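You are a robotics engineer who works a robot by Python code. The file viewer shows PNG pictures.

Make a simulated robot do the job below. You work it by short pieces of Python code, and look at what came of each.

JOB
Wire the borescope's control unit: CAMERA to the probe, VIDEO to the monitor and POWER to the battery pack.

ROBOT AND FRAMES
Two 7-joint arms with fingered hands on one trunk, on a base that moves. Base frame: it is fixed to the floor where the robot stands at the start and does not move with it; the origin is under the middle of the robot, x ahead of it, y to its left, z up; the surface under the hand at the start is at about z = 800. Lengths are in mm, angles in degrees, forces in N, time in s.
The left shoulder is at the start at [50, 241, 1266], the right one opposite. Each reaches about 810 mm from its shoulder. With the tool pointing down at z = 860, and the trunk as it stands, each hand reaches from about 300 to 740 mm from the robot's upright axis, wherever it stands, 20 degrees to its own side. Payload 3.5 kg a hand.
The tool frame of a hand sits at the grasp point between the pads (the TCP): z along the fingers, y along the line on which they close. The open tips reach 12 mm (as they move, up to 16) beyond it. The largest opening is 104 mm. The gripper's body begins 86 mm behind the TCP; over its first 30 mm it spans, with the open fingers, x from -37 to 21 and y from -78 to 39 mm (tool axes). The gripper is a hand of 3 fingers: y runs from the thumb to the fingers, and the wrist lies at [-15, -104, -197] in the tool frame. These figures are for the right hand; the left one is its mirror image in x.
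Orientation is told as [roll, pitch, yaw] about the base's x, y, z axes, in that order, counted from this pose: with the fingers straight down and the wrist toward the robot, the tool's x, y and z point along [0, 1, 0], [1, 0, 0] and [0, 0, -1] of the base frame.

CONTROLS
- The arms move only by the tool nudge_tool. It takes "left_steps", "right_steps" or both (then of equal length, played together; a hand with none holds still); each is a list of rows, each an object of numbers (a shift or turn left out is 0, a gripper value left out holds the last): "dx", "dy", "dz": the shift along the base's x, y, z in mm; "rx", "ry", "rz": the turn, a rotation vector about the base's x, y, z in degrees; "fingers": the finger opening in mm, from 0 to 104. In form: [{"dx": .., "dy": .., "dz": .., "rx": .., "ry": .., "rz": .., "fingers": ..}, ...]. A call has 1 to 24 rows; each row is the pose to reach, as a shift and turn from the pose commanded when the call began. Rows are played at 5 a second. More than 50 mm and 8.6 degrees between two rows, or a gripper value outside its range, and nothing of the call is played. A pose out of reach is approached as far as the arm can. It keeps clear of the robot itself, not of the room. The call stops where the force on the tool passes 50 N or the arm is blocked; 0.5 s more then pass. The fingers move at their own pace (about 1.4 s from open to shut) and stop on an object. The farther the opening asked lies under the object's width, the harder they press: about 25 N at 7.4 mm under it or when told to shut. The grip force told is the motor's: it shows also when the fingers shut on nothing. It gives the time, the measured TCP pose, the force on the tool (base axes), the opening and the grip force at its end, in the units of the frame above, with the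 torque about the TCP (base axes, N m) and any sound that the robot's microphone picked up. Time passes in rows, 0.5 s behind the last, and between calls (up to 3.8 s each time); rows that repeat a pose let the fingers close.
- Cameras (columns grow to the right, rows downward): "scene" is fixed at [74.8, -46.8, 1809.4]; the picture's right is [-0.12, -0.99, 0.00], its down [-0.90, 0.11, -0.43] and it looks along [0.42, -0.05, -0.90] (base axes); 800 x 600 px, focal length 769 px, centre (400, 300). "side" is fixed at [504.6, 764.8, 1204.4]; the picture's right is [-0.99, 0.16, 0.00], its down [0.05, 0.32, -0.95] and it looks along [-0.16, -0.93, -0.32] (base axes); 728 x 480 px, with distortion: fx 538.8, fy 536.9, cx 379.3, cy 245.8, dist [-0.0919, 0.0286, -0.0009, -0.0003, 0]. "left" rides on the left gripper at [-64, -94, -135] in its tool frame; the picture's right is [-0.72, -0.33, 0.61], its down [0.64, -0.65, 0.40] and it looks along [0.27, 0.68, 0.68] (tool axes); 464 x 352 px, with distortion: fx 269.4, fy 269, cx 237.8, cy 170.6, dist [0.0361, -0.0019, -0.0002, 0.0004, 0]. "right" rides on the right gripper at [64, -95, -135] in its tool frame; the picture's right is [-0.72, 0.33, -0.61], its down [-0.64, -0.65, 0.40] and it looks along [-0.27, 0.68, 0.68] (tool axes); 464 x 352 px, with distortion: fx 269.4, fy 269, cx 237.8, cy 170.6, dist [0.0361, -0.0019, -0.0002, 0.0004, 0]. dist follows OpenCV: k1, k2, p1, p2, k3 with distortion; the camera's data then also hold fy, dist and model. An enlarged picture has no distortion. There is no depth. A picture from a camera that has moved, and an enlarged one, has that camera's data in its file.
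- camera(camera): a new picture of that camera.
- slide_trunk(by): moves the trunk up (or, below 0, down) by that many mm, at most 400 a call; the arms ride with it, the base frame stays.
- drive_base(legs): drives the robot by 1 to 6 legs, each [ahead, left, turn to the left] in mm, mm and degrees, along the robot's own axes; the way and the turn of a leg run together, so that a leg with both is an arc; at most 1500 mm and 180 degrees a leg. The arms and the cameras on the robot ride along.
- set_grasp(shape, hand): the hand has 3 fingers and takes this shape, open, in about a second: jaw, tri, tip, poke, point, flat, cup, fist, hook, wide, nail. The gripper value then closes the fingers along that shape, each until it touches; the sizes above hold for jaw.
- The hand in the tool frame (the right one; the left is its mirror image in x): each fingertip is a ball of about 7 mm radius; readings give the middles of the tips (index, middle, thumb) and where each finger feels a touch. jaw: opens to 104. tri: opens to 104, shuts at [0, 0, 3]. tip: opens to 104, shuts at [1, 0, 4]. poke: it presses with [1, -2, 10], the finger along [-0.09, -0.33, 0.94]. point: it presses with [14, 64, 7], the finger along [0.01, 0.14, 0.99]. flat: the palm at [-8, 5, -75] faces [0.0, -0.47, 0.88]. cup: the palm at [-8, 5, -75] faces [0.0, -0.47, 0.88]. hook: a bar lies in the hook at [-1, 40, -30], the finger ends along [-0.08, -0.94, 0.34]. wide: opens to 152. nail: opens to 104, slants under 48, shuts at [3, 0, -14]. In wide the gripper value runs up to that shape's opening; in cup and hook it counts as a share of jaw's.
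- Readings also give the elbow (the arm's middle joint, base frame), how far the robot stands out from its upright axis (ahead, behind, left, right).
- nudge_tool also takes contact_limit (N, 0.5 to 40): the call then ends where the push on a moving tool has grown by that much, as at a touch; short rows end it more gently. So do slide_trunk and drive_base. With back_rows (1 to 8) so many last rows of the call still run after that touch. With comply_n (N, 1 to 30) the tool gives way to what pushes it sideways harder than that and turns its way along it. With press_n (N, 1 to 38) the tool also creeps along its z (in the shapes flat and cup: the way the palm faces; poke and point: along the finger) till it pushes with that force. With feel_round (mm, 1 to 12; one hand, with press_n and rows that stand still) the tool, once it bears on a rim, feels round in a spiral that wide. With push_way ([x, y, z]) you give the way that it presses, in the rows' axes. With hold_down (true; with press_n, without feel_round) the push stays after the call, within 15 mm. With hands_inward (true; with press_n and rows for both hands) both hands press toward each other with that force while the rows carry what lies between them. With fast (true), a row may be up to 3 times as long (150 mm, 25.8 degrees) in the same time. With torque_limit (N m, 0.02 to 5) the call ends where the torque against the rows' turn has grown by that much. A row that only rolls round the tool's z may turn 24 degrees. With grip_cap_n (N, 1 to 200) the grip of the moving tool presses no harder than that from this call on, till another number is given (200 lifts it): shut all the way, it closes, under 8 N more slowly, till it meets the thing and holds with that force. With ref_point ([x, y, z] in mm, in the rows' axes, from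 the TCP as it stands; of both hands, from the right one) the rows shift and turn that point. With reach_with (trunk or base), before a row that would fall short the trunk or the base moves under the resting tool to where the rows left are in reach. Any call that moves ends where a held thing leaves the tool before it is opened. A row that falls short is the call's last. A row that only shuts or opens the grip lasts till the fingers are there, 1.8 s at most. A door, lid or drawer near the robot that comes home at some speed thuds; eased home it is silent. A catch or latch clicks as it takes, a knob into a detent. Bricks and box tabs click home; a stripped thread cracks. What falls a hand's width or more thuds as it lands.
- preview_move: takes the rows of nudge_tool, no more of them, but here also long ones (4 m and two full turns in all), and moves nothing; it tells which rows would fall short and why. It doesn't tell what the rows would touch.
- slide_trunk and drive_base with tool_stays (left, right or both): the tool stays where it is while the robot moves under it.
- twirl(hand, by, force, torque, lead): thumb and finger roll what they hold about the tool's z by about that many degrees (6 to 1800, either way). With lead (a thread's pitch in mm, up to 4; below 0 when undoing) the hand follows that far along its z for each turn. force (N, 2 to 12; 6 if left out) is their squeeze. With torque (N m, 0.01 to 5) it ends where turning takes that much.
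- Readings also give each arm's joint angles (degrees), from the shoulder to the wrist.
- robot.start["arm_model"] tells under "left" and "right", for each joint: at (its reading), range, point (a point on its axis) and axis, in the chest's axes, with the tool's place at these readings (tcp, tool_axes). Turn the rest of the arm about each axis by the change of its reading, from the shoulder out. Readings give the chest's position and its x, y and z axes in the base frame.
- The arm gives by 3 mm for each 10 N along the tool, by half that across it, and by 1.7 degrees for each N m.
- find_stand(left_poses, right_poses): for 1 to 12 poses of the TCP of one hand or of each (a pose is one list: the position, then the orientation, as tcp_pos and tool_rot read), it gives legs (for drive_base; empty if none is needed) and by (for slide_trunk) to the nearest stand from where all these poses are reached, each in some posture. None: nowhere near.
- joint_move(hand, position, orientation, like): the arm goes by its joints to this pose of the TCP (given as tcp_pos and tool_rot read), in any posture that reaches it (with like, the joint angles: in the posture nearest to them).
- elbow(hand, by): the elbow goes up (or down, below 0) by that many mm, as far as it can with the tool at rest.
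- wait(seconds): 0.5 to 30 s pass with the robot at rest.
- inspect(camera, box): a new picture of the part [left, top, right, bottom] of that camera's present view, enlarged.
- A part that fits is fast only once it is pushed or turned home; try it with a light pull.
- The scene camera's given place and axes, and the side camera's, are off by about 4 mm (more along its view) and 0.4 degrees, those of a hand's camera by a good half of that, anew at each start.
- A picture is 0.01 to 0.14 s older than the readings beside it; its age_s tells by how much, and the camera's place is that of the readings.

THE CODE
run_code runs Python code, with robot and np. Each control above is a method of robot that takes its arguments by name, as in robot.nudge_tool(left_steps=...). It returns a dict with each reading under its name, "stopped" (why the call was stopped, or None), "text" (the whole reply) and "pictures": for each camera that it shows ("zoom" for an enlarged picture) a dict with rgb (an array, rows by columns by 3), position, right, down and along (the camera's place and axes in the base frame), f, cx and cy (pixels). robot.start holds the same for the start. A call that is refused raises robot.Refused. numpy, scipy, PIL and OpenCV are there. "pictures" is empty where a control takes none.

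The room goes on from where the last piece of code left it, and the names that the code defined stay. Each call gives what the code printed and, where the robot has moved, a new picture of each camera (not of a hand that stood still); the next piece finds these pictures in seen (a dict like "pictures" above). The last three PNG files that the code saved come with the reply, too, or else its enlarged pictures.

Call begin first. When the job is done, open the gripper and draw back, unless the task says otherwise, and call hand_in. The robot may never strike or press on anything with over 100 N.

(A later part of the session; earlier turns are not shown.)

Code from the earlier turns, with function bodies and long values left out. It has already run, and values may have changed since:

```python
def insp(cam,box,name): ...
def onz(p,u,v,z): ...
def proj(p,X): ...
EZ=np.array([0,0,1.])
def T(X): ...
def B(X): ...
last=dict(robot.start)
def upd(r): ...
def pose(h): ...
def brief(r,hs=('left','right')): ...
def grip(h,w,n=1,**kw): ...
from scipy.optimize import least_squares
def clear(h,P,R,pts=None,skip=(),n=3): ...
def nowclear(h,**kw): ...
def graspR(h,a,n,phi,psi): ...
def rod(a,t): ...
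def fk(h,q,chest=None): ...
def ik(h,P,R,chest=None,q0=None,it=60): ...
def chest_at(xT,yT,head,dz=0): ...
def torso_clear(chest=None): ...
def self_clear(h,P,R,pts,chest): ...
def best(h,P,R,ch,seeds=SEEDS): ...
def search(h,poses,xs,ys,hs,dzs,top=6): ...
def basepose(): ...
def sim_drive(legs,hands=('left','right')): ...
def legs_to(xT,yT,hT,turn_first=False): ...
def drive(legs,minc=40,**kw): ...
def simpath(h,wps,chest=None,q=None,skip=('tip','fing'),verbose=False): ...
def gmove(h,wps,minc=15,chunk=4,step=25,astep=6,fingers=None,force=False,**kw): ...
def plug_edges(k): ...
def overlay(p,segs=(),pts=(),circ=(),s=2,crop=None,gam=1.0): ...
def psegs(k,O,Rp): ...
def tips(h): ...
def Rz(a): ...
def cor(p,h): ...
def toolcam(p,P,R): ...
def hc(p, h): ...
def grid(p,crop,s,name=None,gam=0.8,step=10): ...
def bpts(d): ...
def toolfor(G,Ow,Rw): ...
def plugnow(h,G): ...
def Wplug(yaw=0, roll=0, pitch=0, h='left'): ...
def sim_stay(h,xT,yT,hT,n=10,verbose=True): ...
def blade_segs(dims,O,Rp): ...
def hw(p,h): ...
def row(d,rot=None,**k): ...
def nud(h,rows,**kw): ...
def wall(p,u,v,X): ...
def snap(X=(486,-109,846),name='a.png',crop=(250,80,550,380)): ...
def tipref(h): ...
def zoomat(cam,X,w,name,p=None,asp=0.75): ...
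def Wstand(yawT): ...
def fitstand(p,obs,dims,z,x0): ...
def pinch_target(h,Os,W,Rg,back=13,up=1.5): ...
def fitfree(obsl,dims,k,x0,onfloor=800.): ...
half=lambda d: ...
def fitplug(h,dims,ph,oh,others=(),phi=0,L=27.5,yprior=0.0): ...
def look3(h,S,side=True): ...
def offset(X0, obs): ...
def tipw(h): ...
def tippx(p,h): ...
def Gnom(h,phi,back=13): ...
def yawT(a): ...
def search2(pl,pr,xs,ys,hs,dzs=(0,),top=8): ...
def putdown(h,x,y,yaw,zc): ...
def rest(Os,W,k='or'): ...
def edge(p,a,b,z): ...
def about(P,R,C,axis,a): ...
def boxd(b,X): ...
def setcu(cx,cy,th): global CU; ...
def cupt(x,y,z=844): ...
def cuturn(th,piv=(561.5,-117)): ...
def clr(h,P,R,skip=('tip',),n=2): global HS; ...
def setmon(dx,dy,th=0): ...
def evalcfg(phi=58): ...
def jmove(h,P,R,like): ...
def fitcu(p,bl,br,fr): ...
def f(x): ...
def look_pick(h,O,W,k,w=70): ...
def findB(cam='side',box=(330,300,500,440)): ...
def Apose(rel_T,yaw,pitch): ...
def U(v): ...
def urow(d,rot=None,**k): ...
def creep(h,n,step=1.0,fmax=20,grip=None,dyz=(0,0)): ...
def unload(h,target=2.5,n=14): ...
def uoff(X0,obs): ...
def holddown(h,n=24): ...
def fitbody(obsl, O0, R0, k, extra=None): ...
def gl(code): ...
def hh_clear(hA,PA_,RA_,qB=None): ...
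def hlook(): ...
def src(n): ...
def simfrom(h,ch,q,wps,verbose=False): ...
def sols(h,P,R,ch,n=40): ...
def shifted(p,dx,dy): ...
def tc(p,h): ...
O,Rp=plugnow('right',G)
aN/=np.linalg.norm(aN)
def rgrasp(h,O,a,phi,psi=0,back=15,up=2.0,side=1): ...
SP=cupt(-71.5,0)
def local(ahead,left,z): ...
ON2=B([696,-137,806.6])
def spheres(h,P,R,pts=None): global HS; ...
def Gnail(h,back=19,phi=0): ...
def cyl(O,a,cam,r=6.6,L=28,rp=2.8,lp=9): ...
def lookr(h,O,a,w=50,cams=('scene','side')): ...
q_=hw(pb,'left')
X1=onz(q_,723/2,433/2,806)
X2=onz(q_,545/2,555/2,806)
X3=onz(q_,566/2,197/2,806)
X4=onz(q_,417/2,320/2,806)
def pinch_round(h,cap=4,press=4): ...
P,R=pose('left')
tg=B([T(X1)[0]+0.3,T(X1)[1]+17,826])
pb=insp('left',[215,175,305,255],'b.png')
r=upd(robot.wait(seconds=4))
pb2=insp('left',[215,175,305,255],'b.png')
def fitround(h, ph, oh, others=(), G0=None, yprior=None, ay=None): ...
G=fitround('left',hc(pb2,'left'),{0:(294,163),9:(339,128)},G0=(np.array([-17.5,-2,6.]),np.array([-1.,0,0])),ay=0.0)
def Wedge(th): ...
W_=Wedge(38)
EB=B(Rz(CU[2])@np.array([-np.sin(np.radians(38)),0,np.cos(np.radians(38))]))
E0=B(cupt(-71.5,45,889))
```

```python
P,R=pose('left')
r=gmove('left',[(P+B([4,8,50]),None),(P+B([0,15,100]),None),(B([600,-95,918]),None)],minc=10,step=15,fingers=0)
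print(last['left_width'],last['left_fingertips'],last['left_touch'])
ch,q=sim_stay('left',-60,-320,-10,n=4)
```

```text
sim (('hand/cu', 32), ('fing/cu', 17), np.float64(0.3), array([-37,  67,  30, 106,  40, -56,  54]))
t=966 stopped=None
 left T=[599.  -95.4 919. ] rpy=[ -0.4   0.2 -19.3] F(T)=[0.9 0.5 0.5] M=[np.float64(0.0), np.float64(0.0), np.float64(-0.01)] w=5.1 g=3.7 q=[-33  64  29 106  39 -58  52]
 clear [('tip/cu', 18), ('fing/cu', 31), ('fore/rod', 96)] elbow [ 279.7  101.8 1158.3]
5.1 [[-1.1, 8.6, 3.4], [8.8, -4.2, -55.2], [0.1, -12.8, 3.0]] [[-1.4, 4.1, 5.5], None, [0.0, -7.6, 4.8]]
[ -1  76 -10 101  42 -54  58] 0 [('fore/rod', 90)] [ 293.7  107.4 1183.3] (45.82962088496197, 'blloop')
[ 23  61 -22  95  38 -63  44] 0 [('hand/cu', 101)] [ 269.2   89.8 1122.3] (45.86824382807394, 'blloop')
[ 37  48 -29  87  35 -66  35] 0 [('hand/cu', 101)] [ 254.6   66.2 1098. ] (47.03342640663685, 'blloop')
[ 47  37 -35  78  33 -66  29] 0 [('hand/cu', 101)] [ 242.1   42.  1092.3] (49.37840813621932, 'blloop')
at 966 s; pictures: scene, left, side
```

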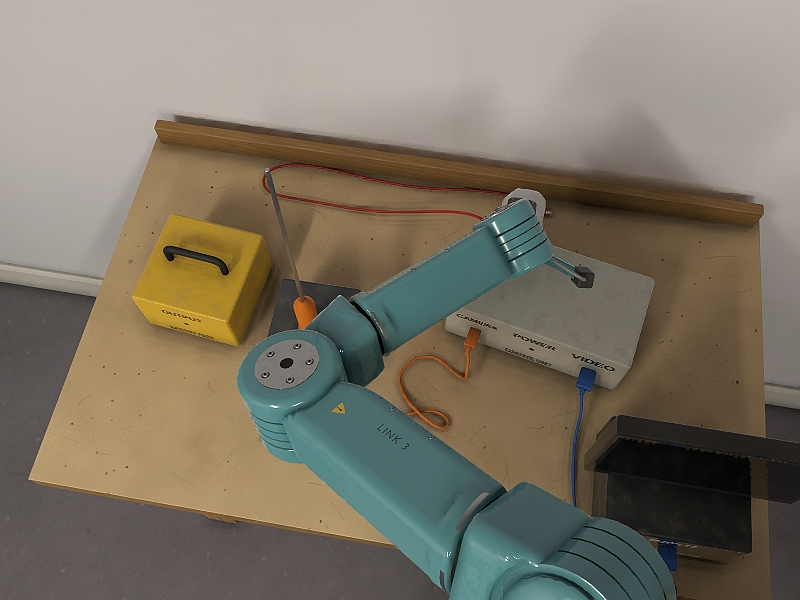

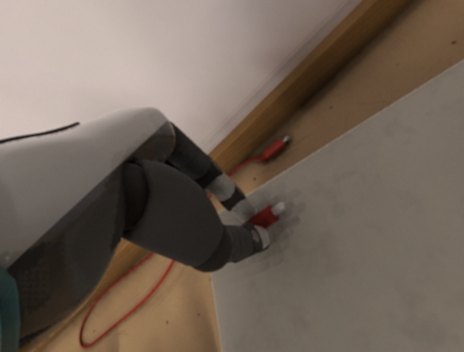

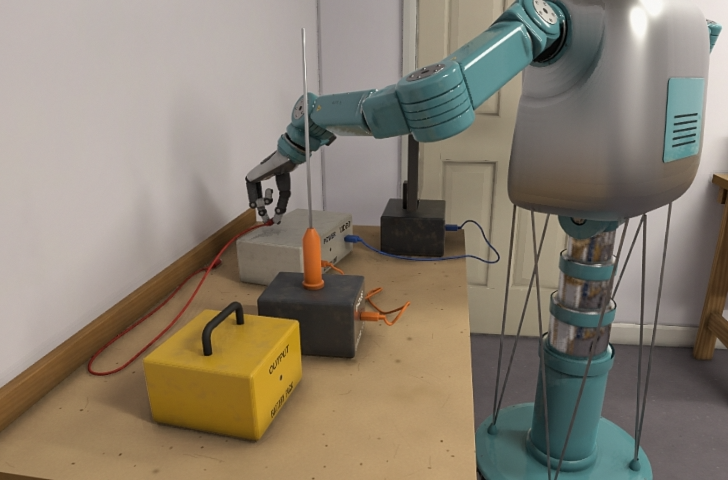

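```python
def arc_to(x,y,hT):
    p,hd=basepose(); t=hT-16.6-hd; d=Rz(-(hd+t/2))@(B([x,y,0])-p); k=1 if abs(t)<1 else np.radians(t/2)/np.sin(np.radians(t/2))
    return [[float(d[0]*k),float(d[1]*k),float(t)]]
def stay(h,x,y,hT,minc=40):
    o='right' if h=='left' else 'left'; L=arc_to(x,y,hT); w=sim_drive(L,hands=(o,)); print(L,w)
    if min(v[1] for v in w.values())<minc: print('NOT DRIVEN'); return
    r=upd(robot.drive_base(legs=L,tool_stays=h)); p,hd=basepose(); print('base',T(p),hd+16.6,r['stopped']); brief(r,(h,)); print(nowclear(h),nowclear(o),r[h+'_touch']); return r
r=stay('left',-85,-330,-10)
G=(np.array([-16.8,-2.1,6.5]),Gnom('left',0,16)[1])
def wq(yaw,roll,x,y,z,g=None): return toolfor(G if g is None else g,B([x,y,z]),Wplug(yaw,roll,0,'left'))
O,Rp=plugnow('left',G); print(T(O),T(Rp[:,0]),T(Rp[:,1]))
print(simpath('left',[wq(-50,75,590,-90,915)]))
```

```text
[[-1.4233764332436407, -49.84248042437402, 32.0]] {'right': ('fing/screen', 349), 'torso': ('blloop', 47)}
base [ -82.5 -322.3    0. ] -15.0 stopped in leg 1: the held thing left the tool; the commanded pose is now the measured one
t=971 stopped=stopped in leg 1: the held thing left the tool; the commanded pose is now the measured one
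 left T=[598.2 -91.8 918.3] rpy=[ -0.3   0.6 -19. ] F(T)=[-0.5  0.2 -0.3] M=[np.float64(-0.01), np.float64(-0.03), np.float64(0.02)] w=0.0 g=4.0 q=[ 44  41 -30  77  34 -66  28]
Traceback (most recent call last):
  File "code251", line 8, in <module>
    r=stay('left',-85,-330,-10)
  File "code251", line 7, in stay
    r=upd(robot.drive_base(legs=L,tool_stays=h)); p,hd=basepose(); print('base',T(p),hd+16.6,r['stopped']); brief(r,(h,)); print(nowclear(h),nowclear(o),r[h+'_touch']); return r
                                                                                                                                                         ~^^^^^^^^^^^^
KeyError: 'left_touch'
at 971 s; pictures: scene, right, left, side
```

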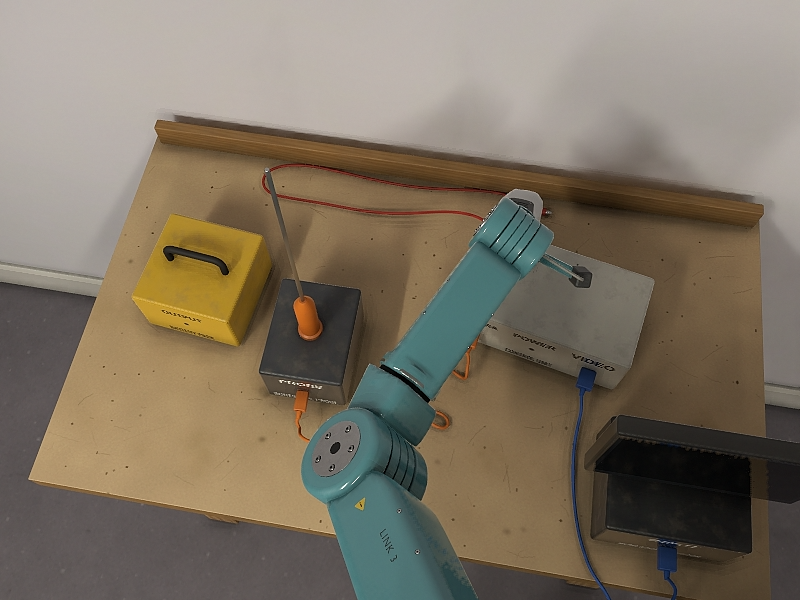

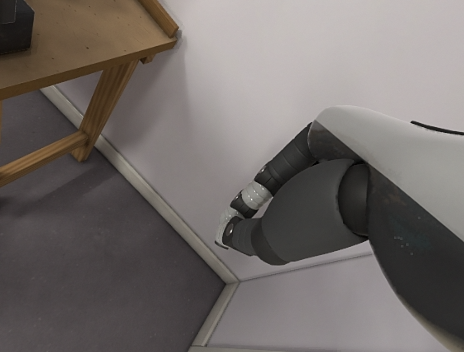

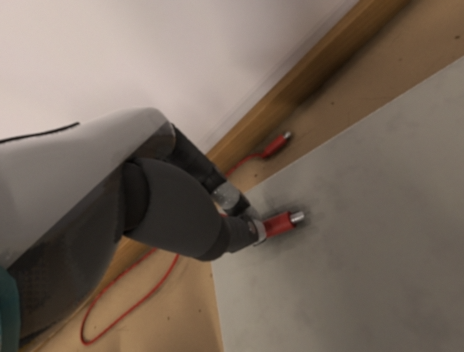

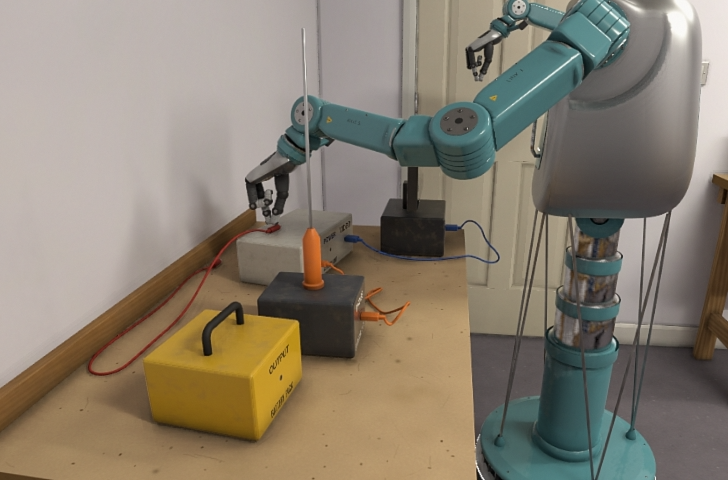

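```python
def stay(h,x,y,hT,minc=40):
    o='right' if h=='left' else 'left'; L=arc_to(x,y,hT); w=sim_drive(L,hands=(o,)); print(L,w)
    if min(v[1] for v in w.values())<minc: print('NOT DRIVEN'); return
    r=upd(robot.drive_base(legs=L,tool_stays=h)); p,hd=basepose(); print('base',T(p),hd+16.6,r['stopped']); brief(r,(h,)); print(nowclear(h),nowclear(o),r.get(h+'_touch')); return r
r=nud('left',[row([0,0,d]) for d in (10,20,25)])
r=upd(robot.set_grasp(shape='nail',hand='left')); r=grip('left',23,4); print(r['left_fingertips'])
pa,pb,pc=lookr('left',B([592,-115,895]),aN,cams=('side',))
```

```text
t=974 stopped=None
 left T=[598.5 -92.2 942.1] rpy=[ -0.3   0.6 -19. ] F(T)=[-0.4  0.2  0. ] M=[np.float64(0.01), np.float64(0.01), np.float64(-0.03)] w=0.0 g=4.3 q=[ 45  42 -29  79  35 -69  27]
[[-3.1, 19.4, -14.4], [9.3, -3.3, -46.6], [-3.6, -19.6, -14.8]]
at 978 s; pictures: scene, left, side, b.png, c.png
```

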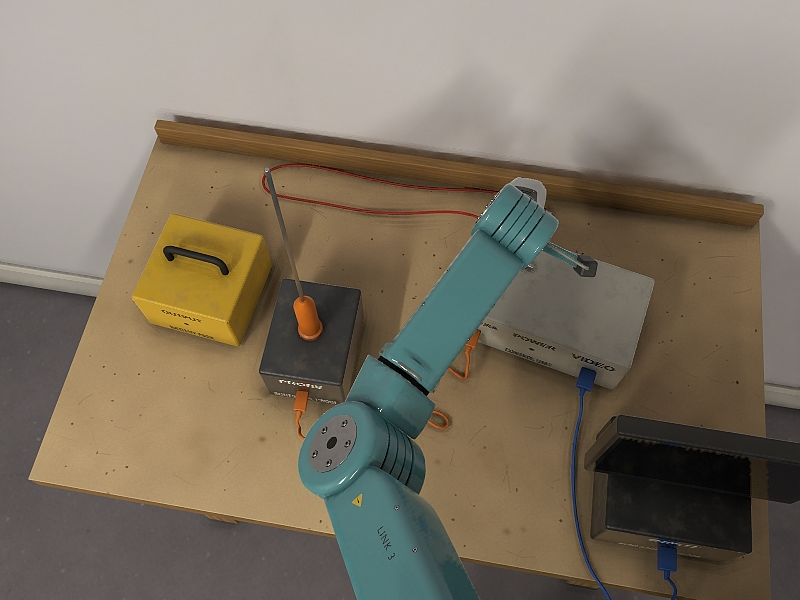

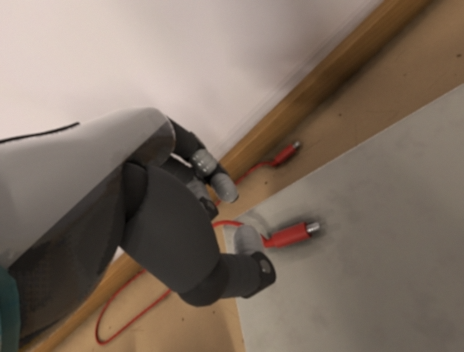

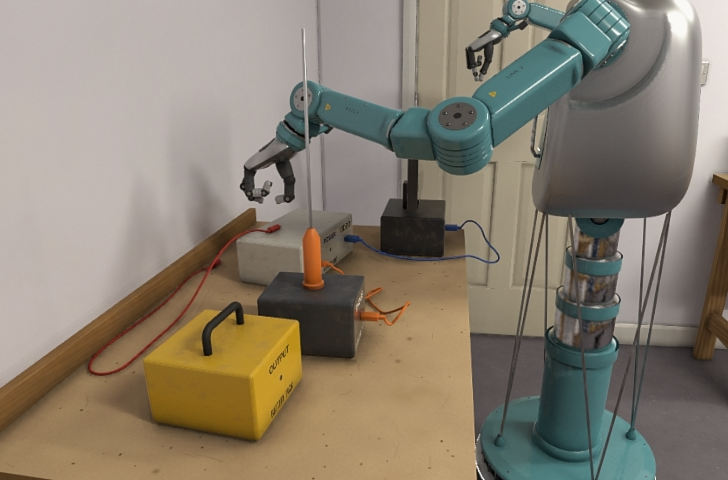

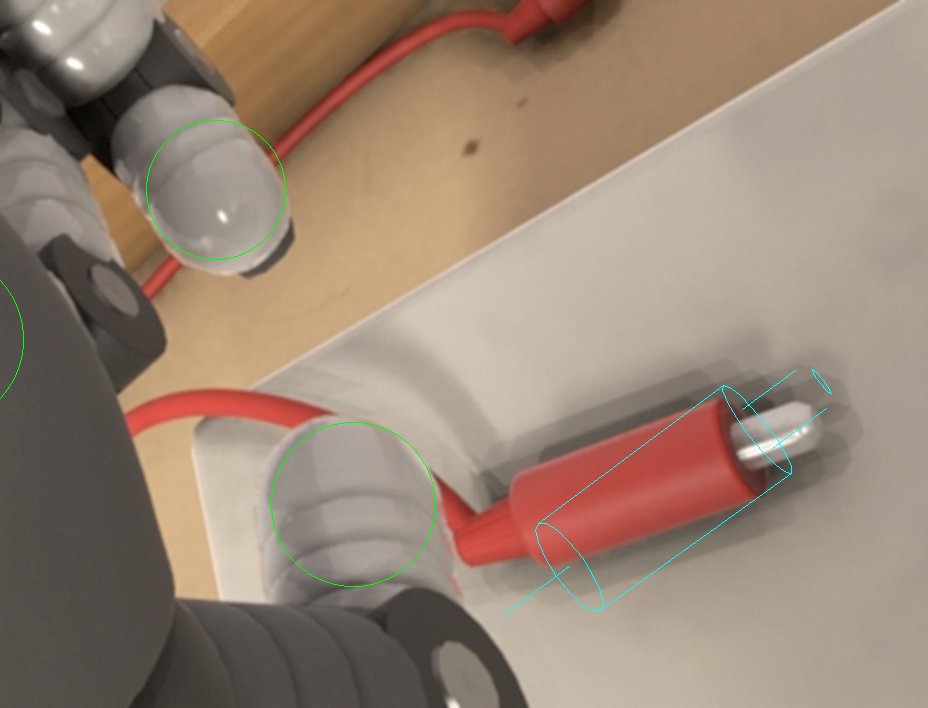

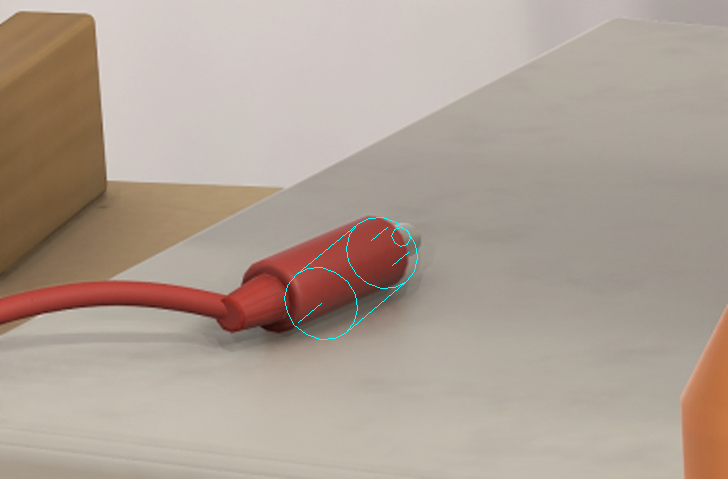

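```python
q_=hw(pb,'left'); X1=onz(q_,741/2,447/2,895); X2=onz(q_,532/2,517/2,895); print(T(X1),T(X2),np.linalg.norm(X1-X2))
aL=(X1-X2)/np.linalg.norm(X1-X2); OL=X1.copy()
def nailpose(h,O,a,back,zc):
    Rg=graspR(h,a,np.cross(EZ,a) if h=='left' else -np.cross(EZ,a),0,0); mid=np.array([-2.8 if h=='left' else 2.8,0,-14.6]); C=O-back*a; C[2]=zc
    return C-Rg@mid,Rg
pL=nailpose('left',OL,aL,20,889+9+10); print(clear('left',*pL,None,n=4))
r=gmove('left',[(pL[0]+20*EZ,pL[1]),pL],minc=10,step=10,astep=4,fingers=22)
upd(robot.wait(seconds=0.5)); print(last['left_fingertips'],[T(c) for c,_ in tips('left')])
pa,pb,pc=lookr('left',OL,aL,cams=('side',))
```

```text
[ 591.5 -112.3  895. ] [601.1 -86.5 895. ] 27.501305736342257
[('fing/cu', 10), ('tip/cu', 11), ('hand/cu', 75), ('fing/orcam', 81)]
sim (('hand/cu', 75), ('fing/cu', 10), np.float64(0.0), array([ 44,  42, -30,  70,  50, -56,   1]))
t=980 stopped=None
 left T=[600.1 -89.4 894.7] rpy=[  0.    0.1 -37.2] F(T)=[ 0.2 -0.1  0.5] M=[np.float64(0.05), np.float64(0.02), np.float64(-0.03)] w=23.2 g=0.0 q=[ 44  42 -30  69  50 -56   1]
 clear [('fing/cu', 10), ('tip/cu', 12), ('hand/cu', 76)] elbow [ 241.1   43.  1095.9]
[[-3.1, 19.4, -14.4], [9.3, -3.3, -46.6], [-3.6, -19.6, -14.8]] [array([617.1, -99.3, 909.3]), array([600.2, -79.7, 941.5]), array([580.4, -86. , 909.7])]
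at 981 s; pictures: scene, left, side, b.png, c.png
```

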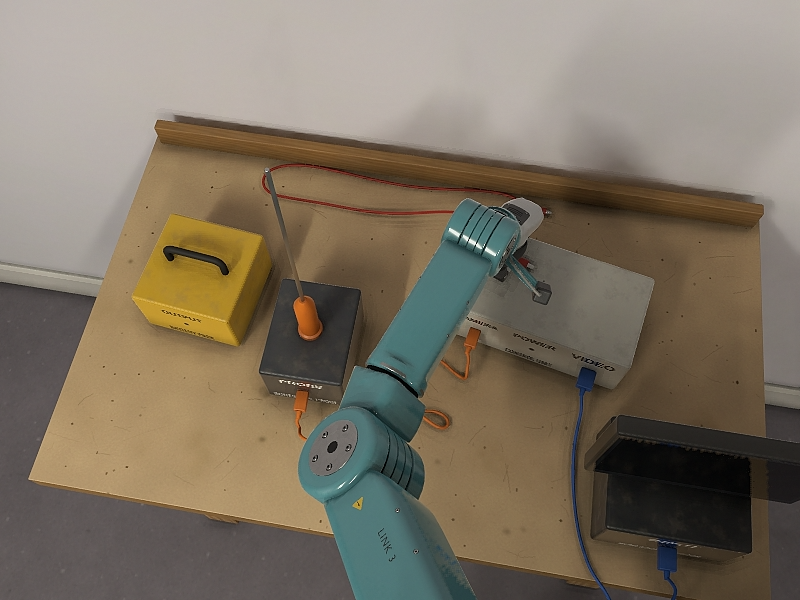

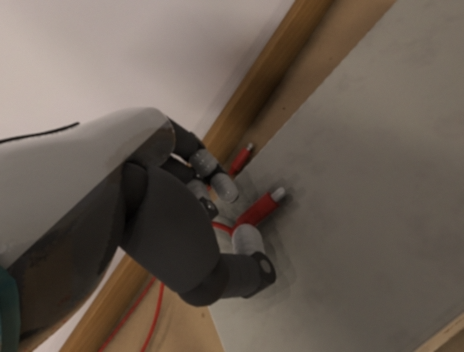

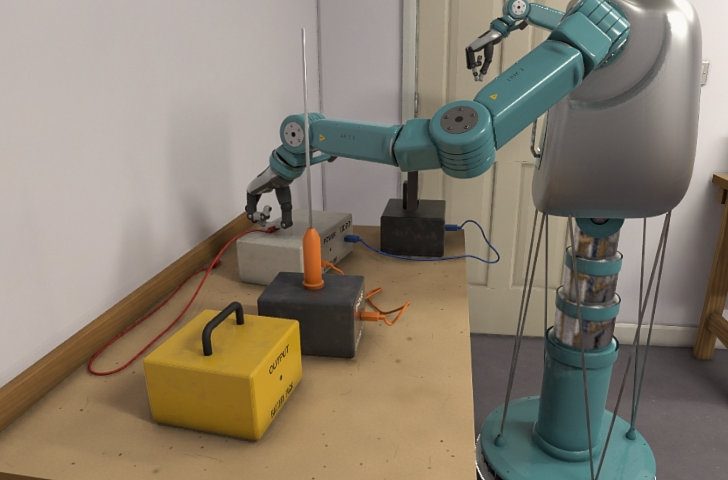

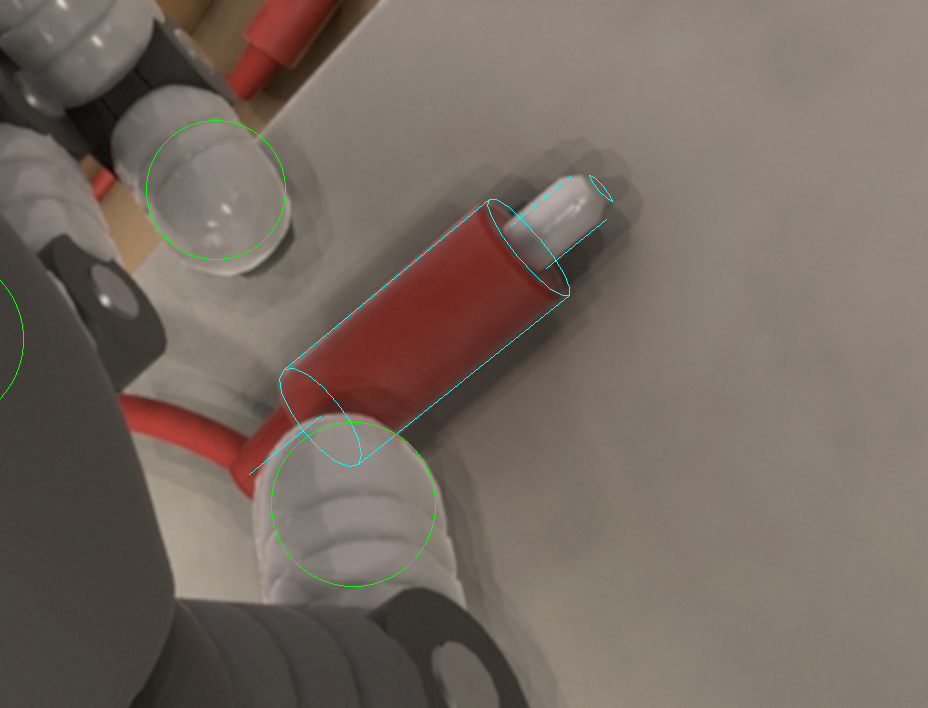

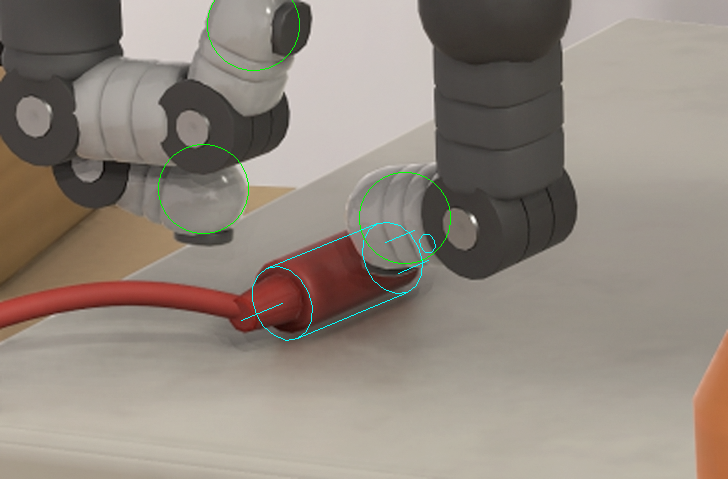

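```python
r=nud('left',[row([0,0,-1.0*i]) for i in range(1,18)],contact_limit=2)
print([T(c) for c,_ in tips('left')])
r=nud('left',[row([0,0,0])]*4+[row([0,0,0],fingers=0)]*8,press_n=3,grip_cap_n=5)
print(last['left_fingertips'],[T(c) for c,_ in tips('left')])
pc0=zoomat('side',OL-14*aL+5*EZ,40,'a.png')
r=nud('left',[row([0,0,d],fingers=0) for d in (4,9,9,9)])
print(last['left_fingertips'])
pb=insp('left',[205,175,295,255],'b.png'); grid(pb,(0,0,464,354),2,'b.png',gam=0.7)
pc=zoomat('side',OL-14*aL+5*EZ,40,'c.png')
```

```text
t=984 stopped=stopped in row 15 (left hand): the force on the tool changed by as much as was asked; the commanded pose now lies on the row's line, as far along as the tool got
 left T=[599.6 -92.2 883.1] rpy=[  0.    0.  -37.2] F(T)=[-0.1  0.7  1.2] M=[np.float64(-0.03), np.float64(0.0), np.float64(0.01)] w=22.7 g=0.1 q=[ 43  41 -30  68  49 -55   0]
   left_touch [[-5.7, 14.1, -6.8], None, None]
[array([615.4, -99.7, 896.9]), array([599.8, -82.4, 929.7]), array([580. , -88.7, 897.9])]
t=988 stopped=None
 left T=[599.2 -90.4 883.1] rpy=[  0.1  -0.1 -37. ] F(T)=[1.1 0.3 2. ] M=[np.float64(0.01), np.float64(0.0), np.float64(0.01)] w=6.8 g=4.8 q=[ 43  41 -30  68  49 -55   0]
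   left_mean force [ 1.  -0.3  2.8]
   left_touch [[-4.9, 7.6, -10.2], None, [-3.7, -7.1, -14.0]]
[[-4.0, 8.6, -13.8], [8.6, -3.9, -56.3], [-3.1, -12.8, -14.8]] [array([605.8, -97.1, 896.9]), array([598.4, -81. , 939.4]), array([586.1, -88.8, 897.9])]
t=989 stopped=None
 left T=[598.7 -90.7 890.7] rpy=[  0.1   0.  -37. ] F(T)=[-0.1  0.4 -0.3] M=[np.float64(0.0), np.float64(-0.04), np.float64(-0.02)] w=6.2 g=4.8 q=[ 43  42 -30  69  49 -56   1]
   left_mean force [-0.  -0.  -0.2]
   left_touch [[-4.1, 3.8, -13.3], None, [-2.3, -7.8, -12.0]]
[[-4.0, 9.1, -12.5], [8.6, -3.9, -56.3], [-3.1, -12.8, -14.8]]
at 989 s; pictures: scene, left, side, a.png, b.png, c.png
```

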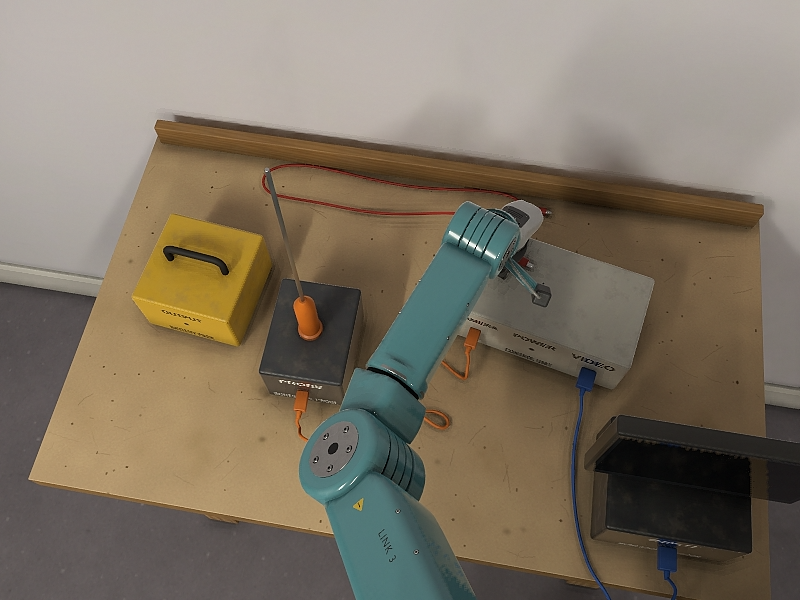

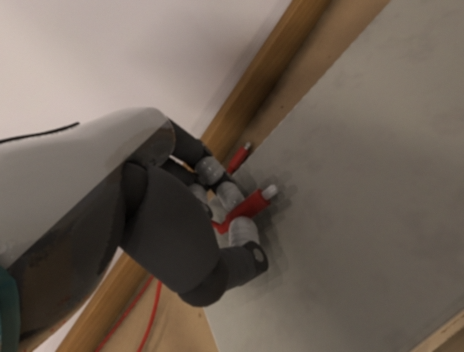

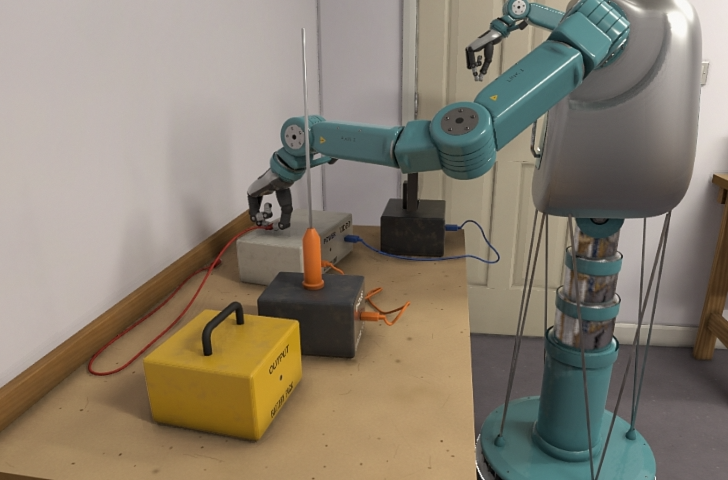

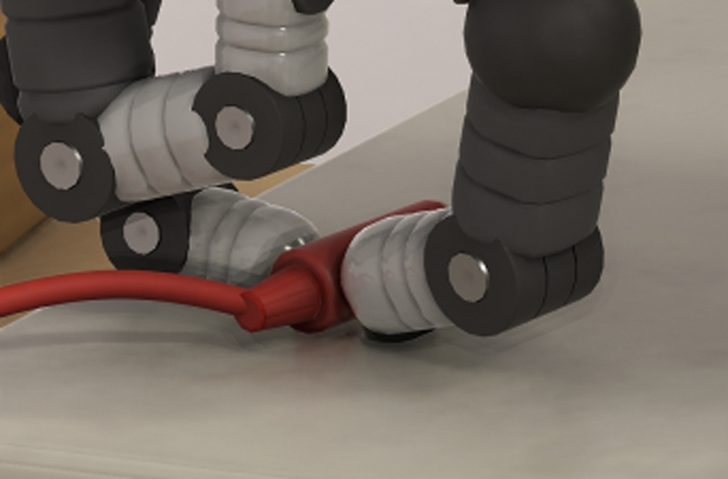

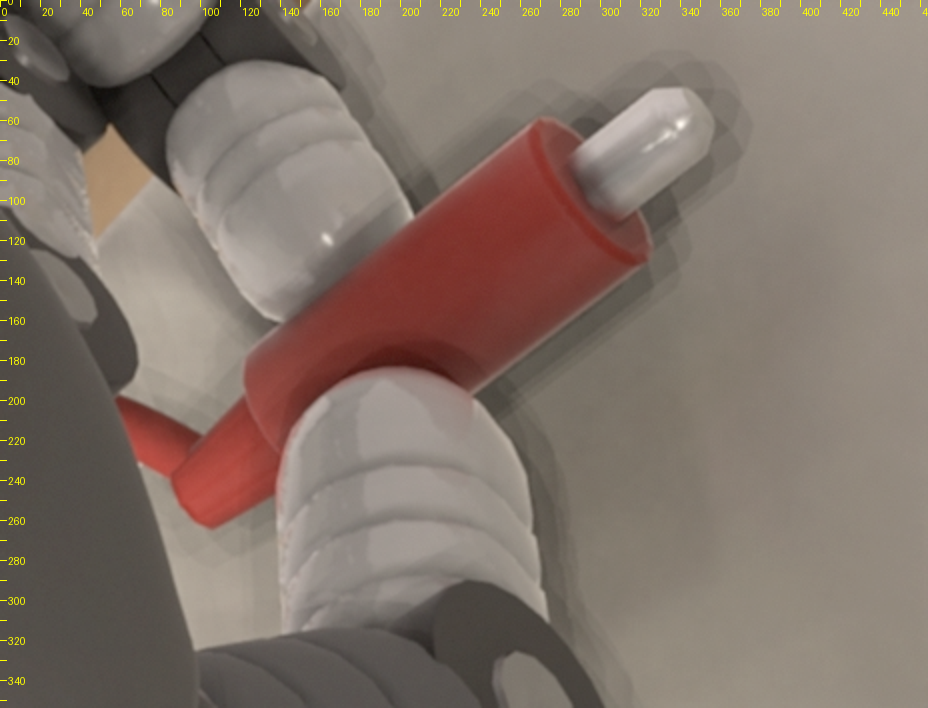

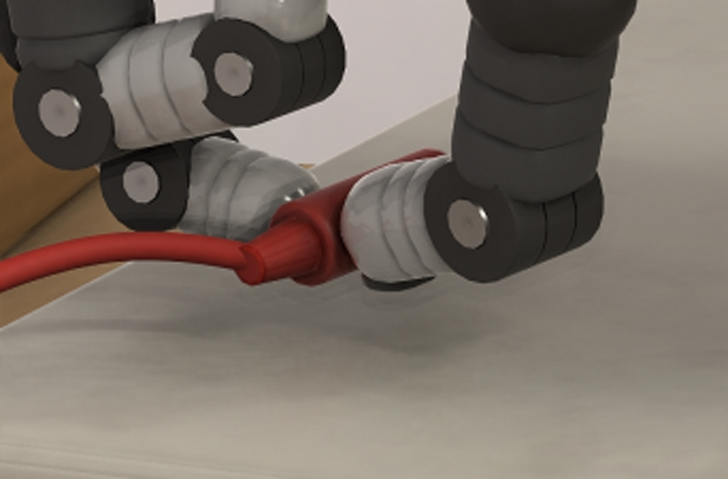

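```python
for cap in (8,12,16,20):
    r=grip('left',0,6,grip_cap_n=cap); print(cap,r['stopped'],r['left_width'],r['left_gripper_force'],r['left_fingertips'],r.get('left_touch'))
    if r['stopped']: break
r=upd(robot.wait(seconds=2)); print(r['stopped'],r['left_width'],r['left_gripper_force'],r['left_fingertips'],r.get('left_touch'))
pb=insp('left',[205,175,295,255],'b.png'); grid(pb,(0,0,464,354),2,'b.png',gam=0.7)
pc=zoomat('side',OL-14*aL+5*EZ,40,'c.png')
```

```text
8 None 6.1 8.6 [[-2.9, 8.8, -13.6], [8.4, -2.3, -57.1], [-2.6, -13.4, -15.3]] [[-2.8, 4.7, -12.8], None, [-3.2, -7.3, -13.6]]
12 None 5.5 11.7 [[-5.1, 9.6, -14.1], [8.4, -2.3, -57.1], [-2.4, -12.2, -15.0]] [[-3.9, 3.4, -13.0], None, [-3.1, -7.5, -14.2]]
16 None 5.2 15.9 [[-5.8, 8.7, -14.4], [8.4, -2.3, -57.1], [-2.4, -12.2, -15.0]] [[-4.0, 3.6, -12.9], None, [-4.5, -6.9, -13.8]]
20 None 4.8 19.6 [[-4.3, 7.6, -12.1], [8.4, -2.3, -57.1], [-2.4, -12.2, -15.0]] [[-2.8, 3.3, -12.2], None, [-2.0, -6.4, -13.9]]
None 4.8 19.9 [[-4.3, 7.6, -12.1], [8.4, -2.3, -57.1], [-2.4, -12.2, -15.0]] [[-3.0, 4.1, -12.0], None, [-3.8, -6.9, -14.2]]
at 996 s; pictures: scene, side, b.png, c.png
```

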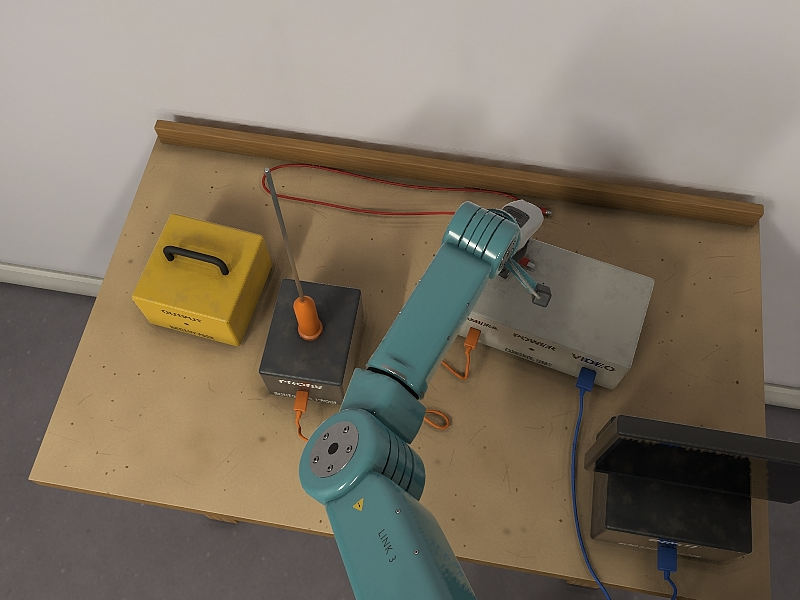

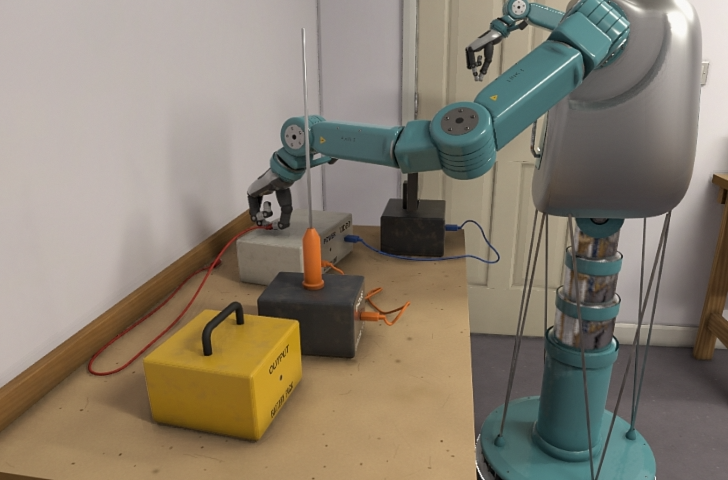

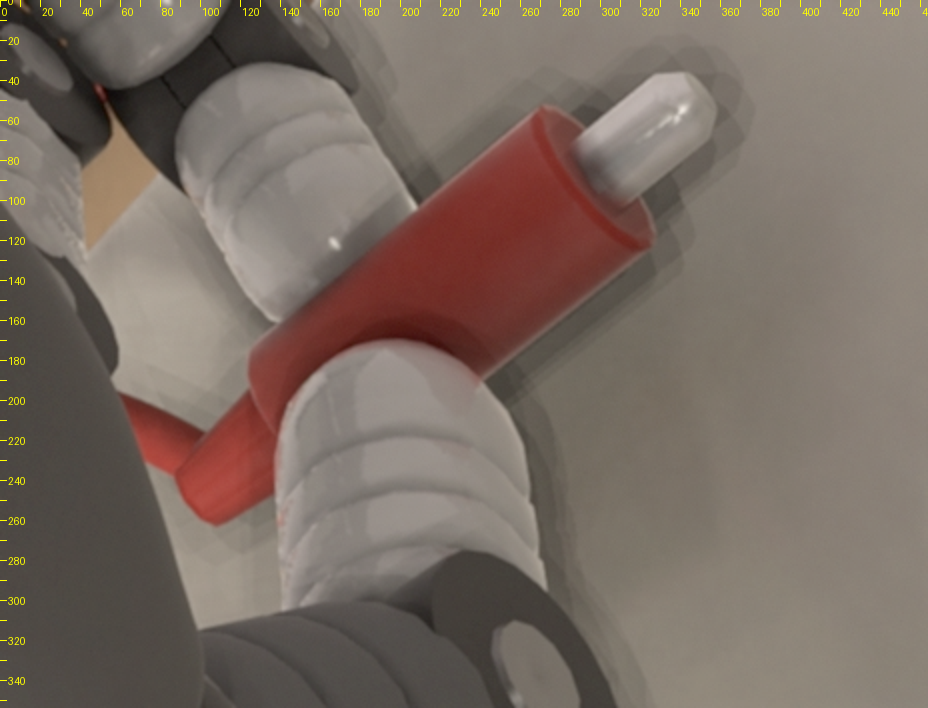

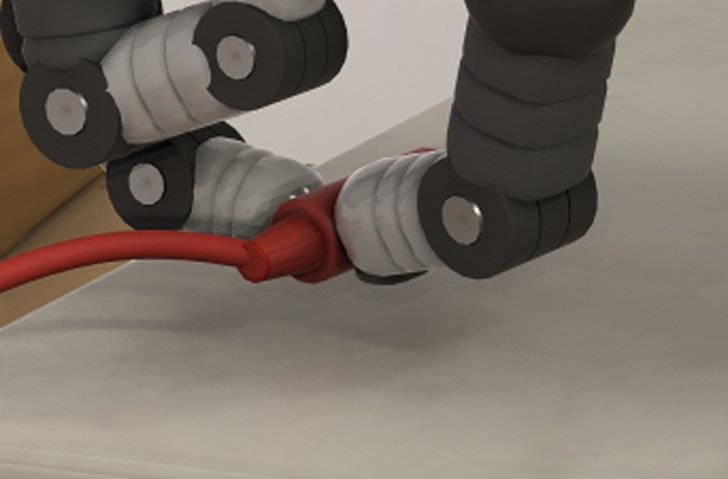

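```python
def Gn2(phi,back=20.5):
    O,Rb=Gnom('left',phi,back); return O+np.array([-3.3,-2,-16.5]),Rb
for phi in (15,25):
  for roll in (80,65,50):
    pp_=toolfor(Gn2(phi),B(SP-np.array([1,0,0])),Wplug(-12,roll,0,'left')); print(phi,roll,clear('left',*pp_,None,skip=('tip',),n=4))
for roll in (65,50):
    pp_=toolfor(Gn2(25),B(SP-np.array([1,0,0])),Wplug(-12,roll,0,'left'))
    hp=(B(cupt(5,-80,902)),yawT(65)); print('roll',roll)
    rs=search2([pp_],[hp],(-50,-100),(-400,-340,-280,-220),(8,19,30),(0,),top=5)
```

```text
15 80 [('wrist/screen', -8), ('fing/cu', 13), ('fing/orcam', 22), ('flange/screen', 29)]
15 65 [('fing/cu', 13), ('fing/orcam', 16), ('fing/table', 24), ('wrist/screen', 28)]
15 50 [('fing/orcam', 5), ('fing/cu', 13), ('fing/table', 17), ('hand/cu', 24)]
25 80 [('wrist/screen', -33), ('flange/screen', 12), ('fing/cu', 13), ('fing/orcam', 22)]
25 65 [('wrist/screen', 11), ('fing/cu', 13), ('fing/orcam', 16), ('fing/table', 24)]
25 50 [('fing/orcam', 6), ('fing/cu', 13), ('fing/table', 17), ('hand/orcam', 31)]
roll 65
21 (-50, -400, 19, 0) (57, 'blloop') [(array([ 53,  16, -66,  69,  30, -70, 124]), ('fore/screen', 21), 111), (array([ 75,  11, -87,  50,  81, -41,  -9]), ('fore/screen', 54), 124)]
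21 (-50, -400, 30, 0) (59, 'blloop') [(array([ 58,  -2, -68,  49,  31, -63, 114]), ('fore/screen', 21), 60), (array([ 75,  32, -89,  71,  72, -39,   9]), ('fore/screen', 83), 183)]
21 (-50, -340, 8, 0) (52, 'blloop') [(array([ 48,  25, -66,  84,  26, -77, 137]), ('fore/screen', 21), 136), (array([ 75,   1, -83,  38,  88, -44, -27]), ('fore/screen', 31), 94)]
21 (-50, -340, 19, 0) (47, 'blloop') [(array([ 53,   9, -68,  69,  26, -73, 129]), ('fore/screen', 21), 87), (array([ 75,  23, -88,  64,  80, -40,  -6]), ('fore/screen', 59), 159)]
21 (-50, -340, 30, 0) (43, 'blloop') [(array([ 57,  -8, -70,  49,  27, -66, 120]), ('fore/screen', 21), 39), (array([ 74,  43, -89,  81,  72, -38,   8]), ('fore/screen', 84), 210)]
roll 50
66 (-50, -400, 30, 0) (59, 'blloop') [(array([ 67,   0, -84,  40,  67, -53, 106]), ('fore/screen', 66), 81), (array([ 75,  32, -89,  71,  72, -39,   9]), ('fore/screen', 83), 183)]
59 (-50, -340, 19, 0) (47, 'blloop') [(array([ 54,  13, -65,  66,  43, -65, 122]), ('fore/screen', 69), 100), (array([ 75,  23, -88,  64,  80, -40,  -6]), ('fore/screen', 59), 159)]
57 (-50, -280, 19, 0) (44, 'blloop') [(array([ 53,   6, -67,  65,  38, -67, 128]), ('fore/screen', 69), 76), (array([ 74,  34, -87,  73,  81, -40,  -8]), ('fore/screen', 57), 188)]
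56 (-50, -340, 30, 0) (43, 'blloop') [(array([ 66,  -4, -86,  43,  62, -54, 115]), ('fore/screen', 69), 67), (array([ 74,  43, -89,  81,  72, -38,   8]), ('fore/screen', 84), 210)]
54 (-50, -400, 19, 0) (57, 'blloop') [(array([ 54,  18, -63,  64,  48, -63, 114]), ('fore/screen', 69), 121), (array([ 75,  11, -87,  50,  81, -41,  -9]), ('fore/screen', 54), 124)]
at 996 s; pictures: none, as the robot has not moved
```

```python
r=nud('left',[row([0,0,d],fingers=0) for d in (4,8)],grip_cap_n=16)
G=Gn2(0)
O,Rp=plugnow('left',G); print(T(O),T(Rp[:,0]),T(Rp[:,1]))
r=gmove('left',[wq(-80,90,580,-105,912)],minc=30,fingers=0,astep=5)
r=stay('left',-85,-360,5)
print(simpath('left',[wq(-45,90,575,-95,912)]))
```

```text
t=997 stopped=None
 left T=[599.3 -91.7 899.2] rpy=[  0.1  -0.2 -37.2] F(T)=[ 0.   0.  -0.1] M=[np.float64(0.01), np.float64(0.02), np.float64(-0.01)] w=4.7 g=16.1 q=[ 44  42 -30  70  49 -57   1]
   left_touch [[-2.8, 3.9, -13.2], None, [-3.6, -7.2, -14.1]]
[ 589.  -113.3  912.2] [-0.4 -0.9 -0. ] [ 0.9 -0.4  0. ]
Traceback (most recent call last):
  File "code257", line 4, in <module>
    r=gmove('left',[wq(-80,90,580,-105,912)],minc=30,fingers=0,astep=5)
                    ^^
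NameError: name 'wq' is not defined
at 997 s; pictures: scene, left, side
```

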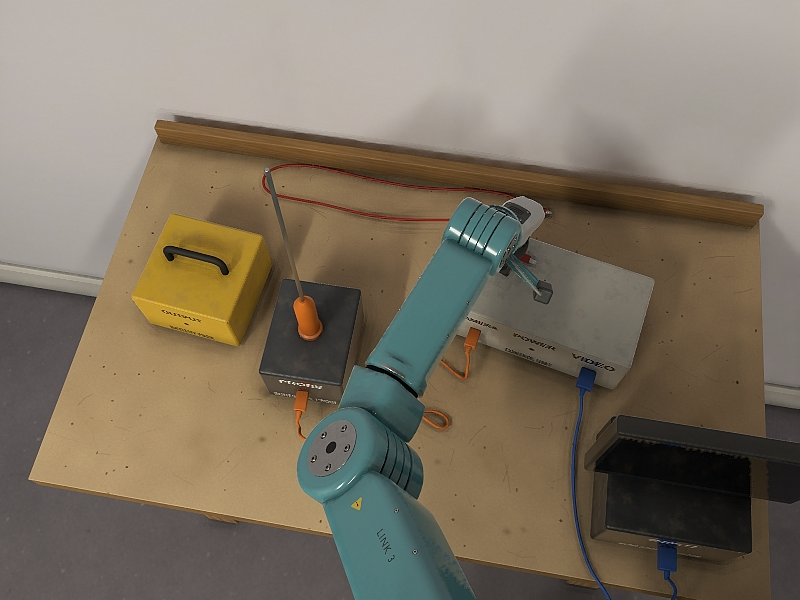

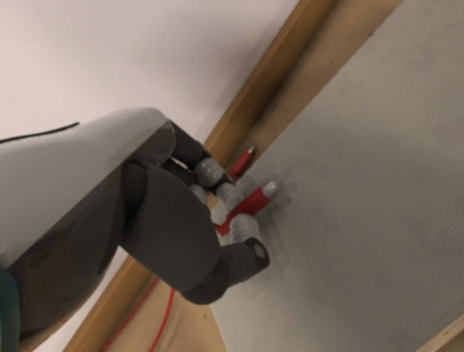

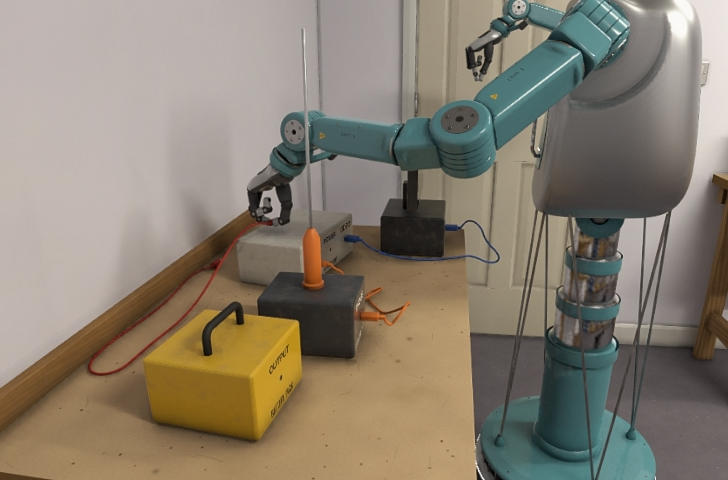

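```python
def wq(yaw,roll,x,y,z,g=None): return toolfor(G if g is None else g,B([x,y,z]),Wplug(yaw,roll,0,'left'))
r=gmove('left',[wq(-80,90,580,-105,912)],minc=30,fingers=0,astep=5)
r=stay('left',-85,-360,5)
print(simpath('left',[wq(-45,90,575,-95,912)]))
```

```text
sim (('hand/cu', 81), ('fing/cu', 16), np.float64(0.0), array([ 37,  41, -27,  83,  23, -71,  43]))
t=1000 stopped=None
 left T=[578.8 -80.5 898.4] rpy=[-0.2 -0.1 -6.6] F(T)=[ 0.5 -0.3 -1.6] M=[np.float64(0.01), np.float64(0.0), np.float64(0.0)] w=4.7 g=16.2 q=[ 37  40 -26  83  23 -70  42]
 clear [('fing/cu', 14), ('tip/cu', 16), ('fing/orcam', 70)] elbow [ 222.8   37.4 1069.9]
[[0.7622036916852442, -37.97951394808346, 20.0]] {'right': ('fing/screen', 276), 'torso': ('blloop', 58)}
base [ -87.6 -358.6    0. ] 4.800000000000001 None
t=1003 stopped=None
 left T=[577.1 -78.1 899.4] rpy=[ 0.   0.  -6.2] F(T)=[-0.1  0.2  0.4] M=[np.float64(-0.01), np.float64(0.0), np.float64(0.05)] w=4.7 g=16.6 q=[ 60  13 -37  48  21 -59  26]
[('fing/cu', 16), ('tip/cu', 18), ('fing/orcam', 71)] [('fing/screen', 276), ('tip/screen', 278), ('hand/screen', 312)] [[-2.7, 4.3, -12.7], None, [-2.4, -7.2, -13.0]]
(('fore/screen', 44), ('fing/cu', 16), np.float64(0.0), array([ 60,   6, -37,  46,   0, -76,  65]))
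at 1003 s; pictures: scene, right, left, side
```

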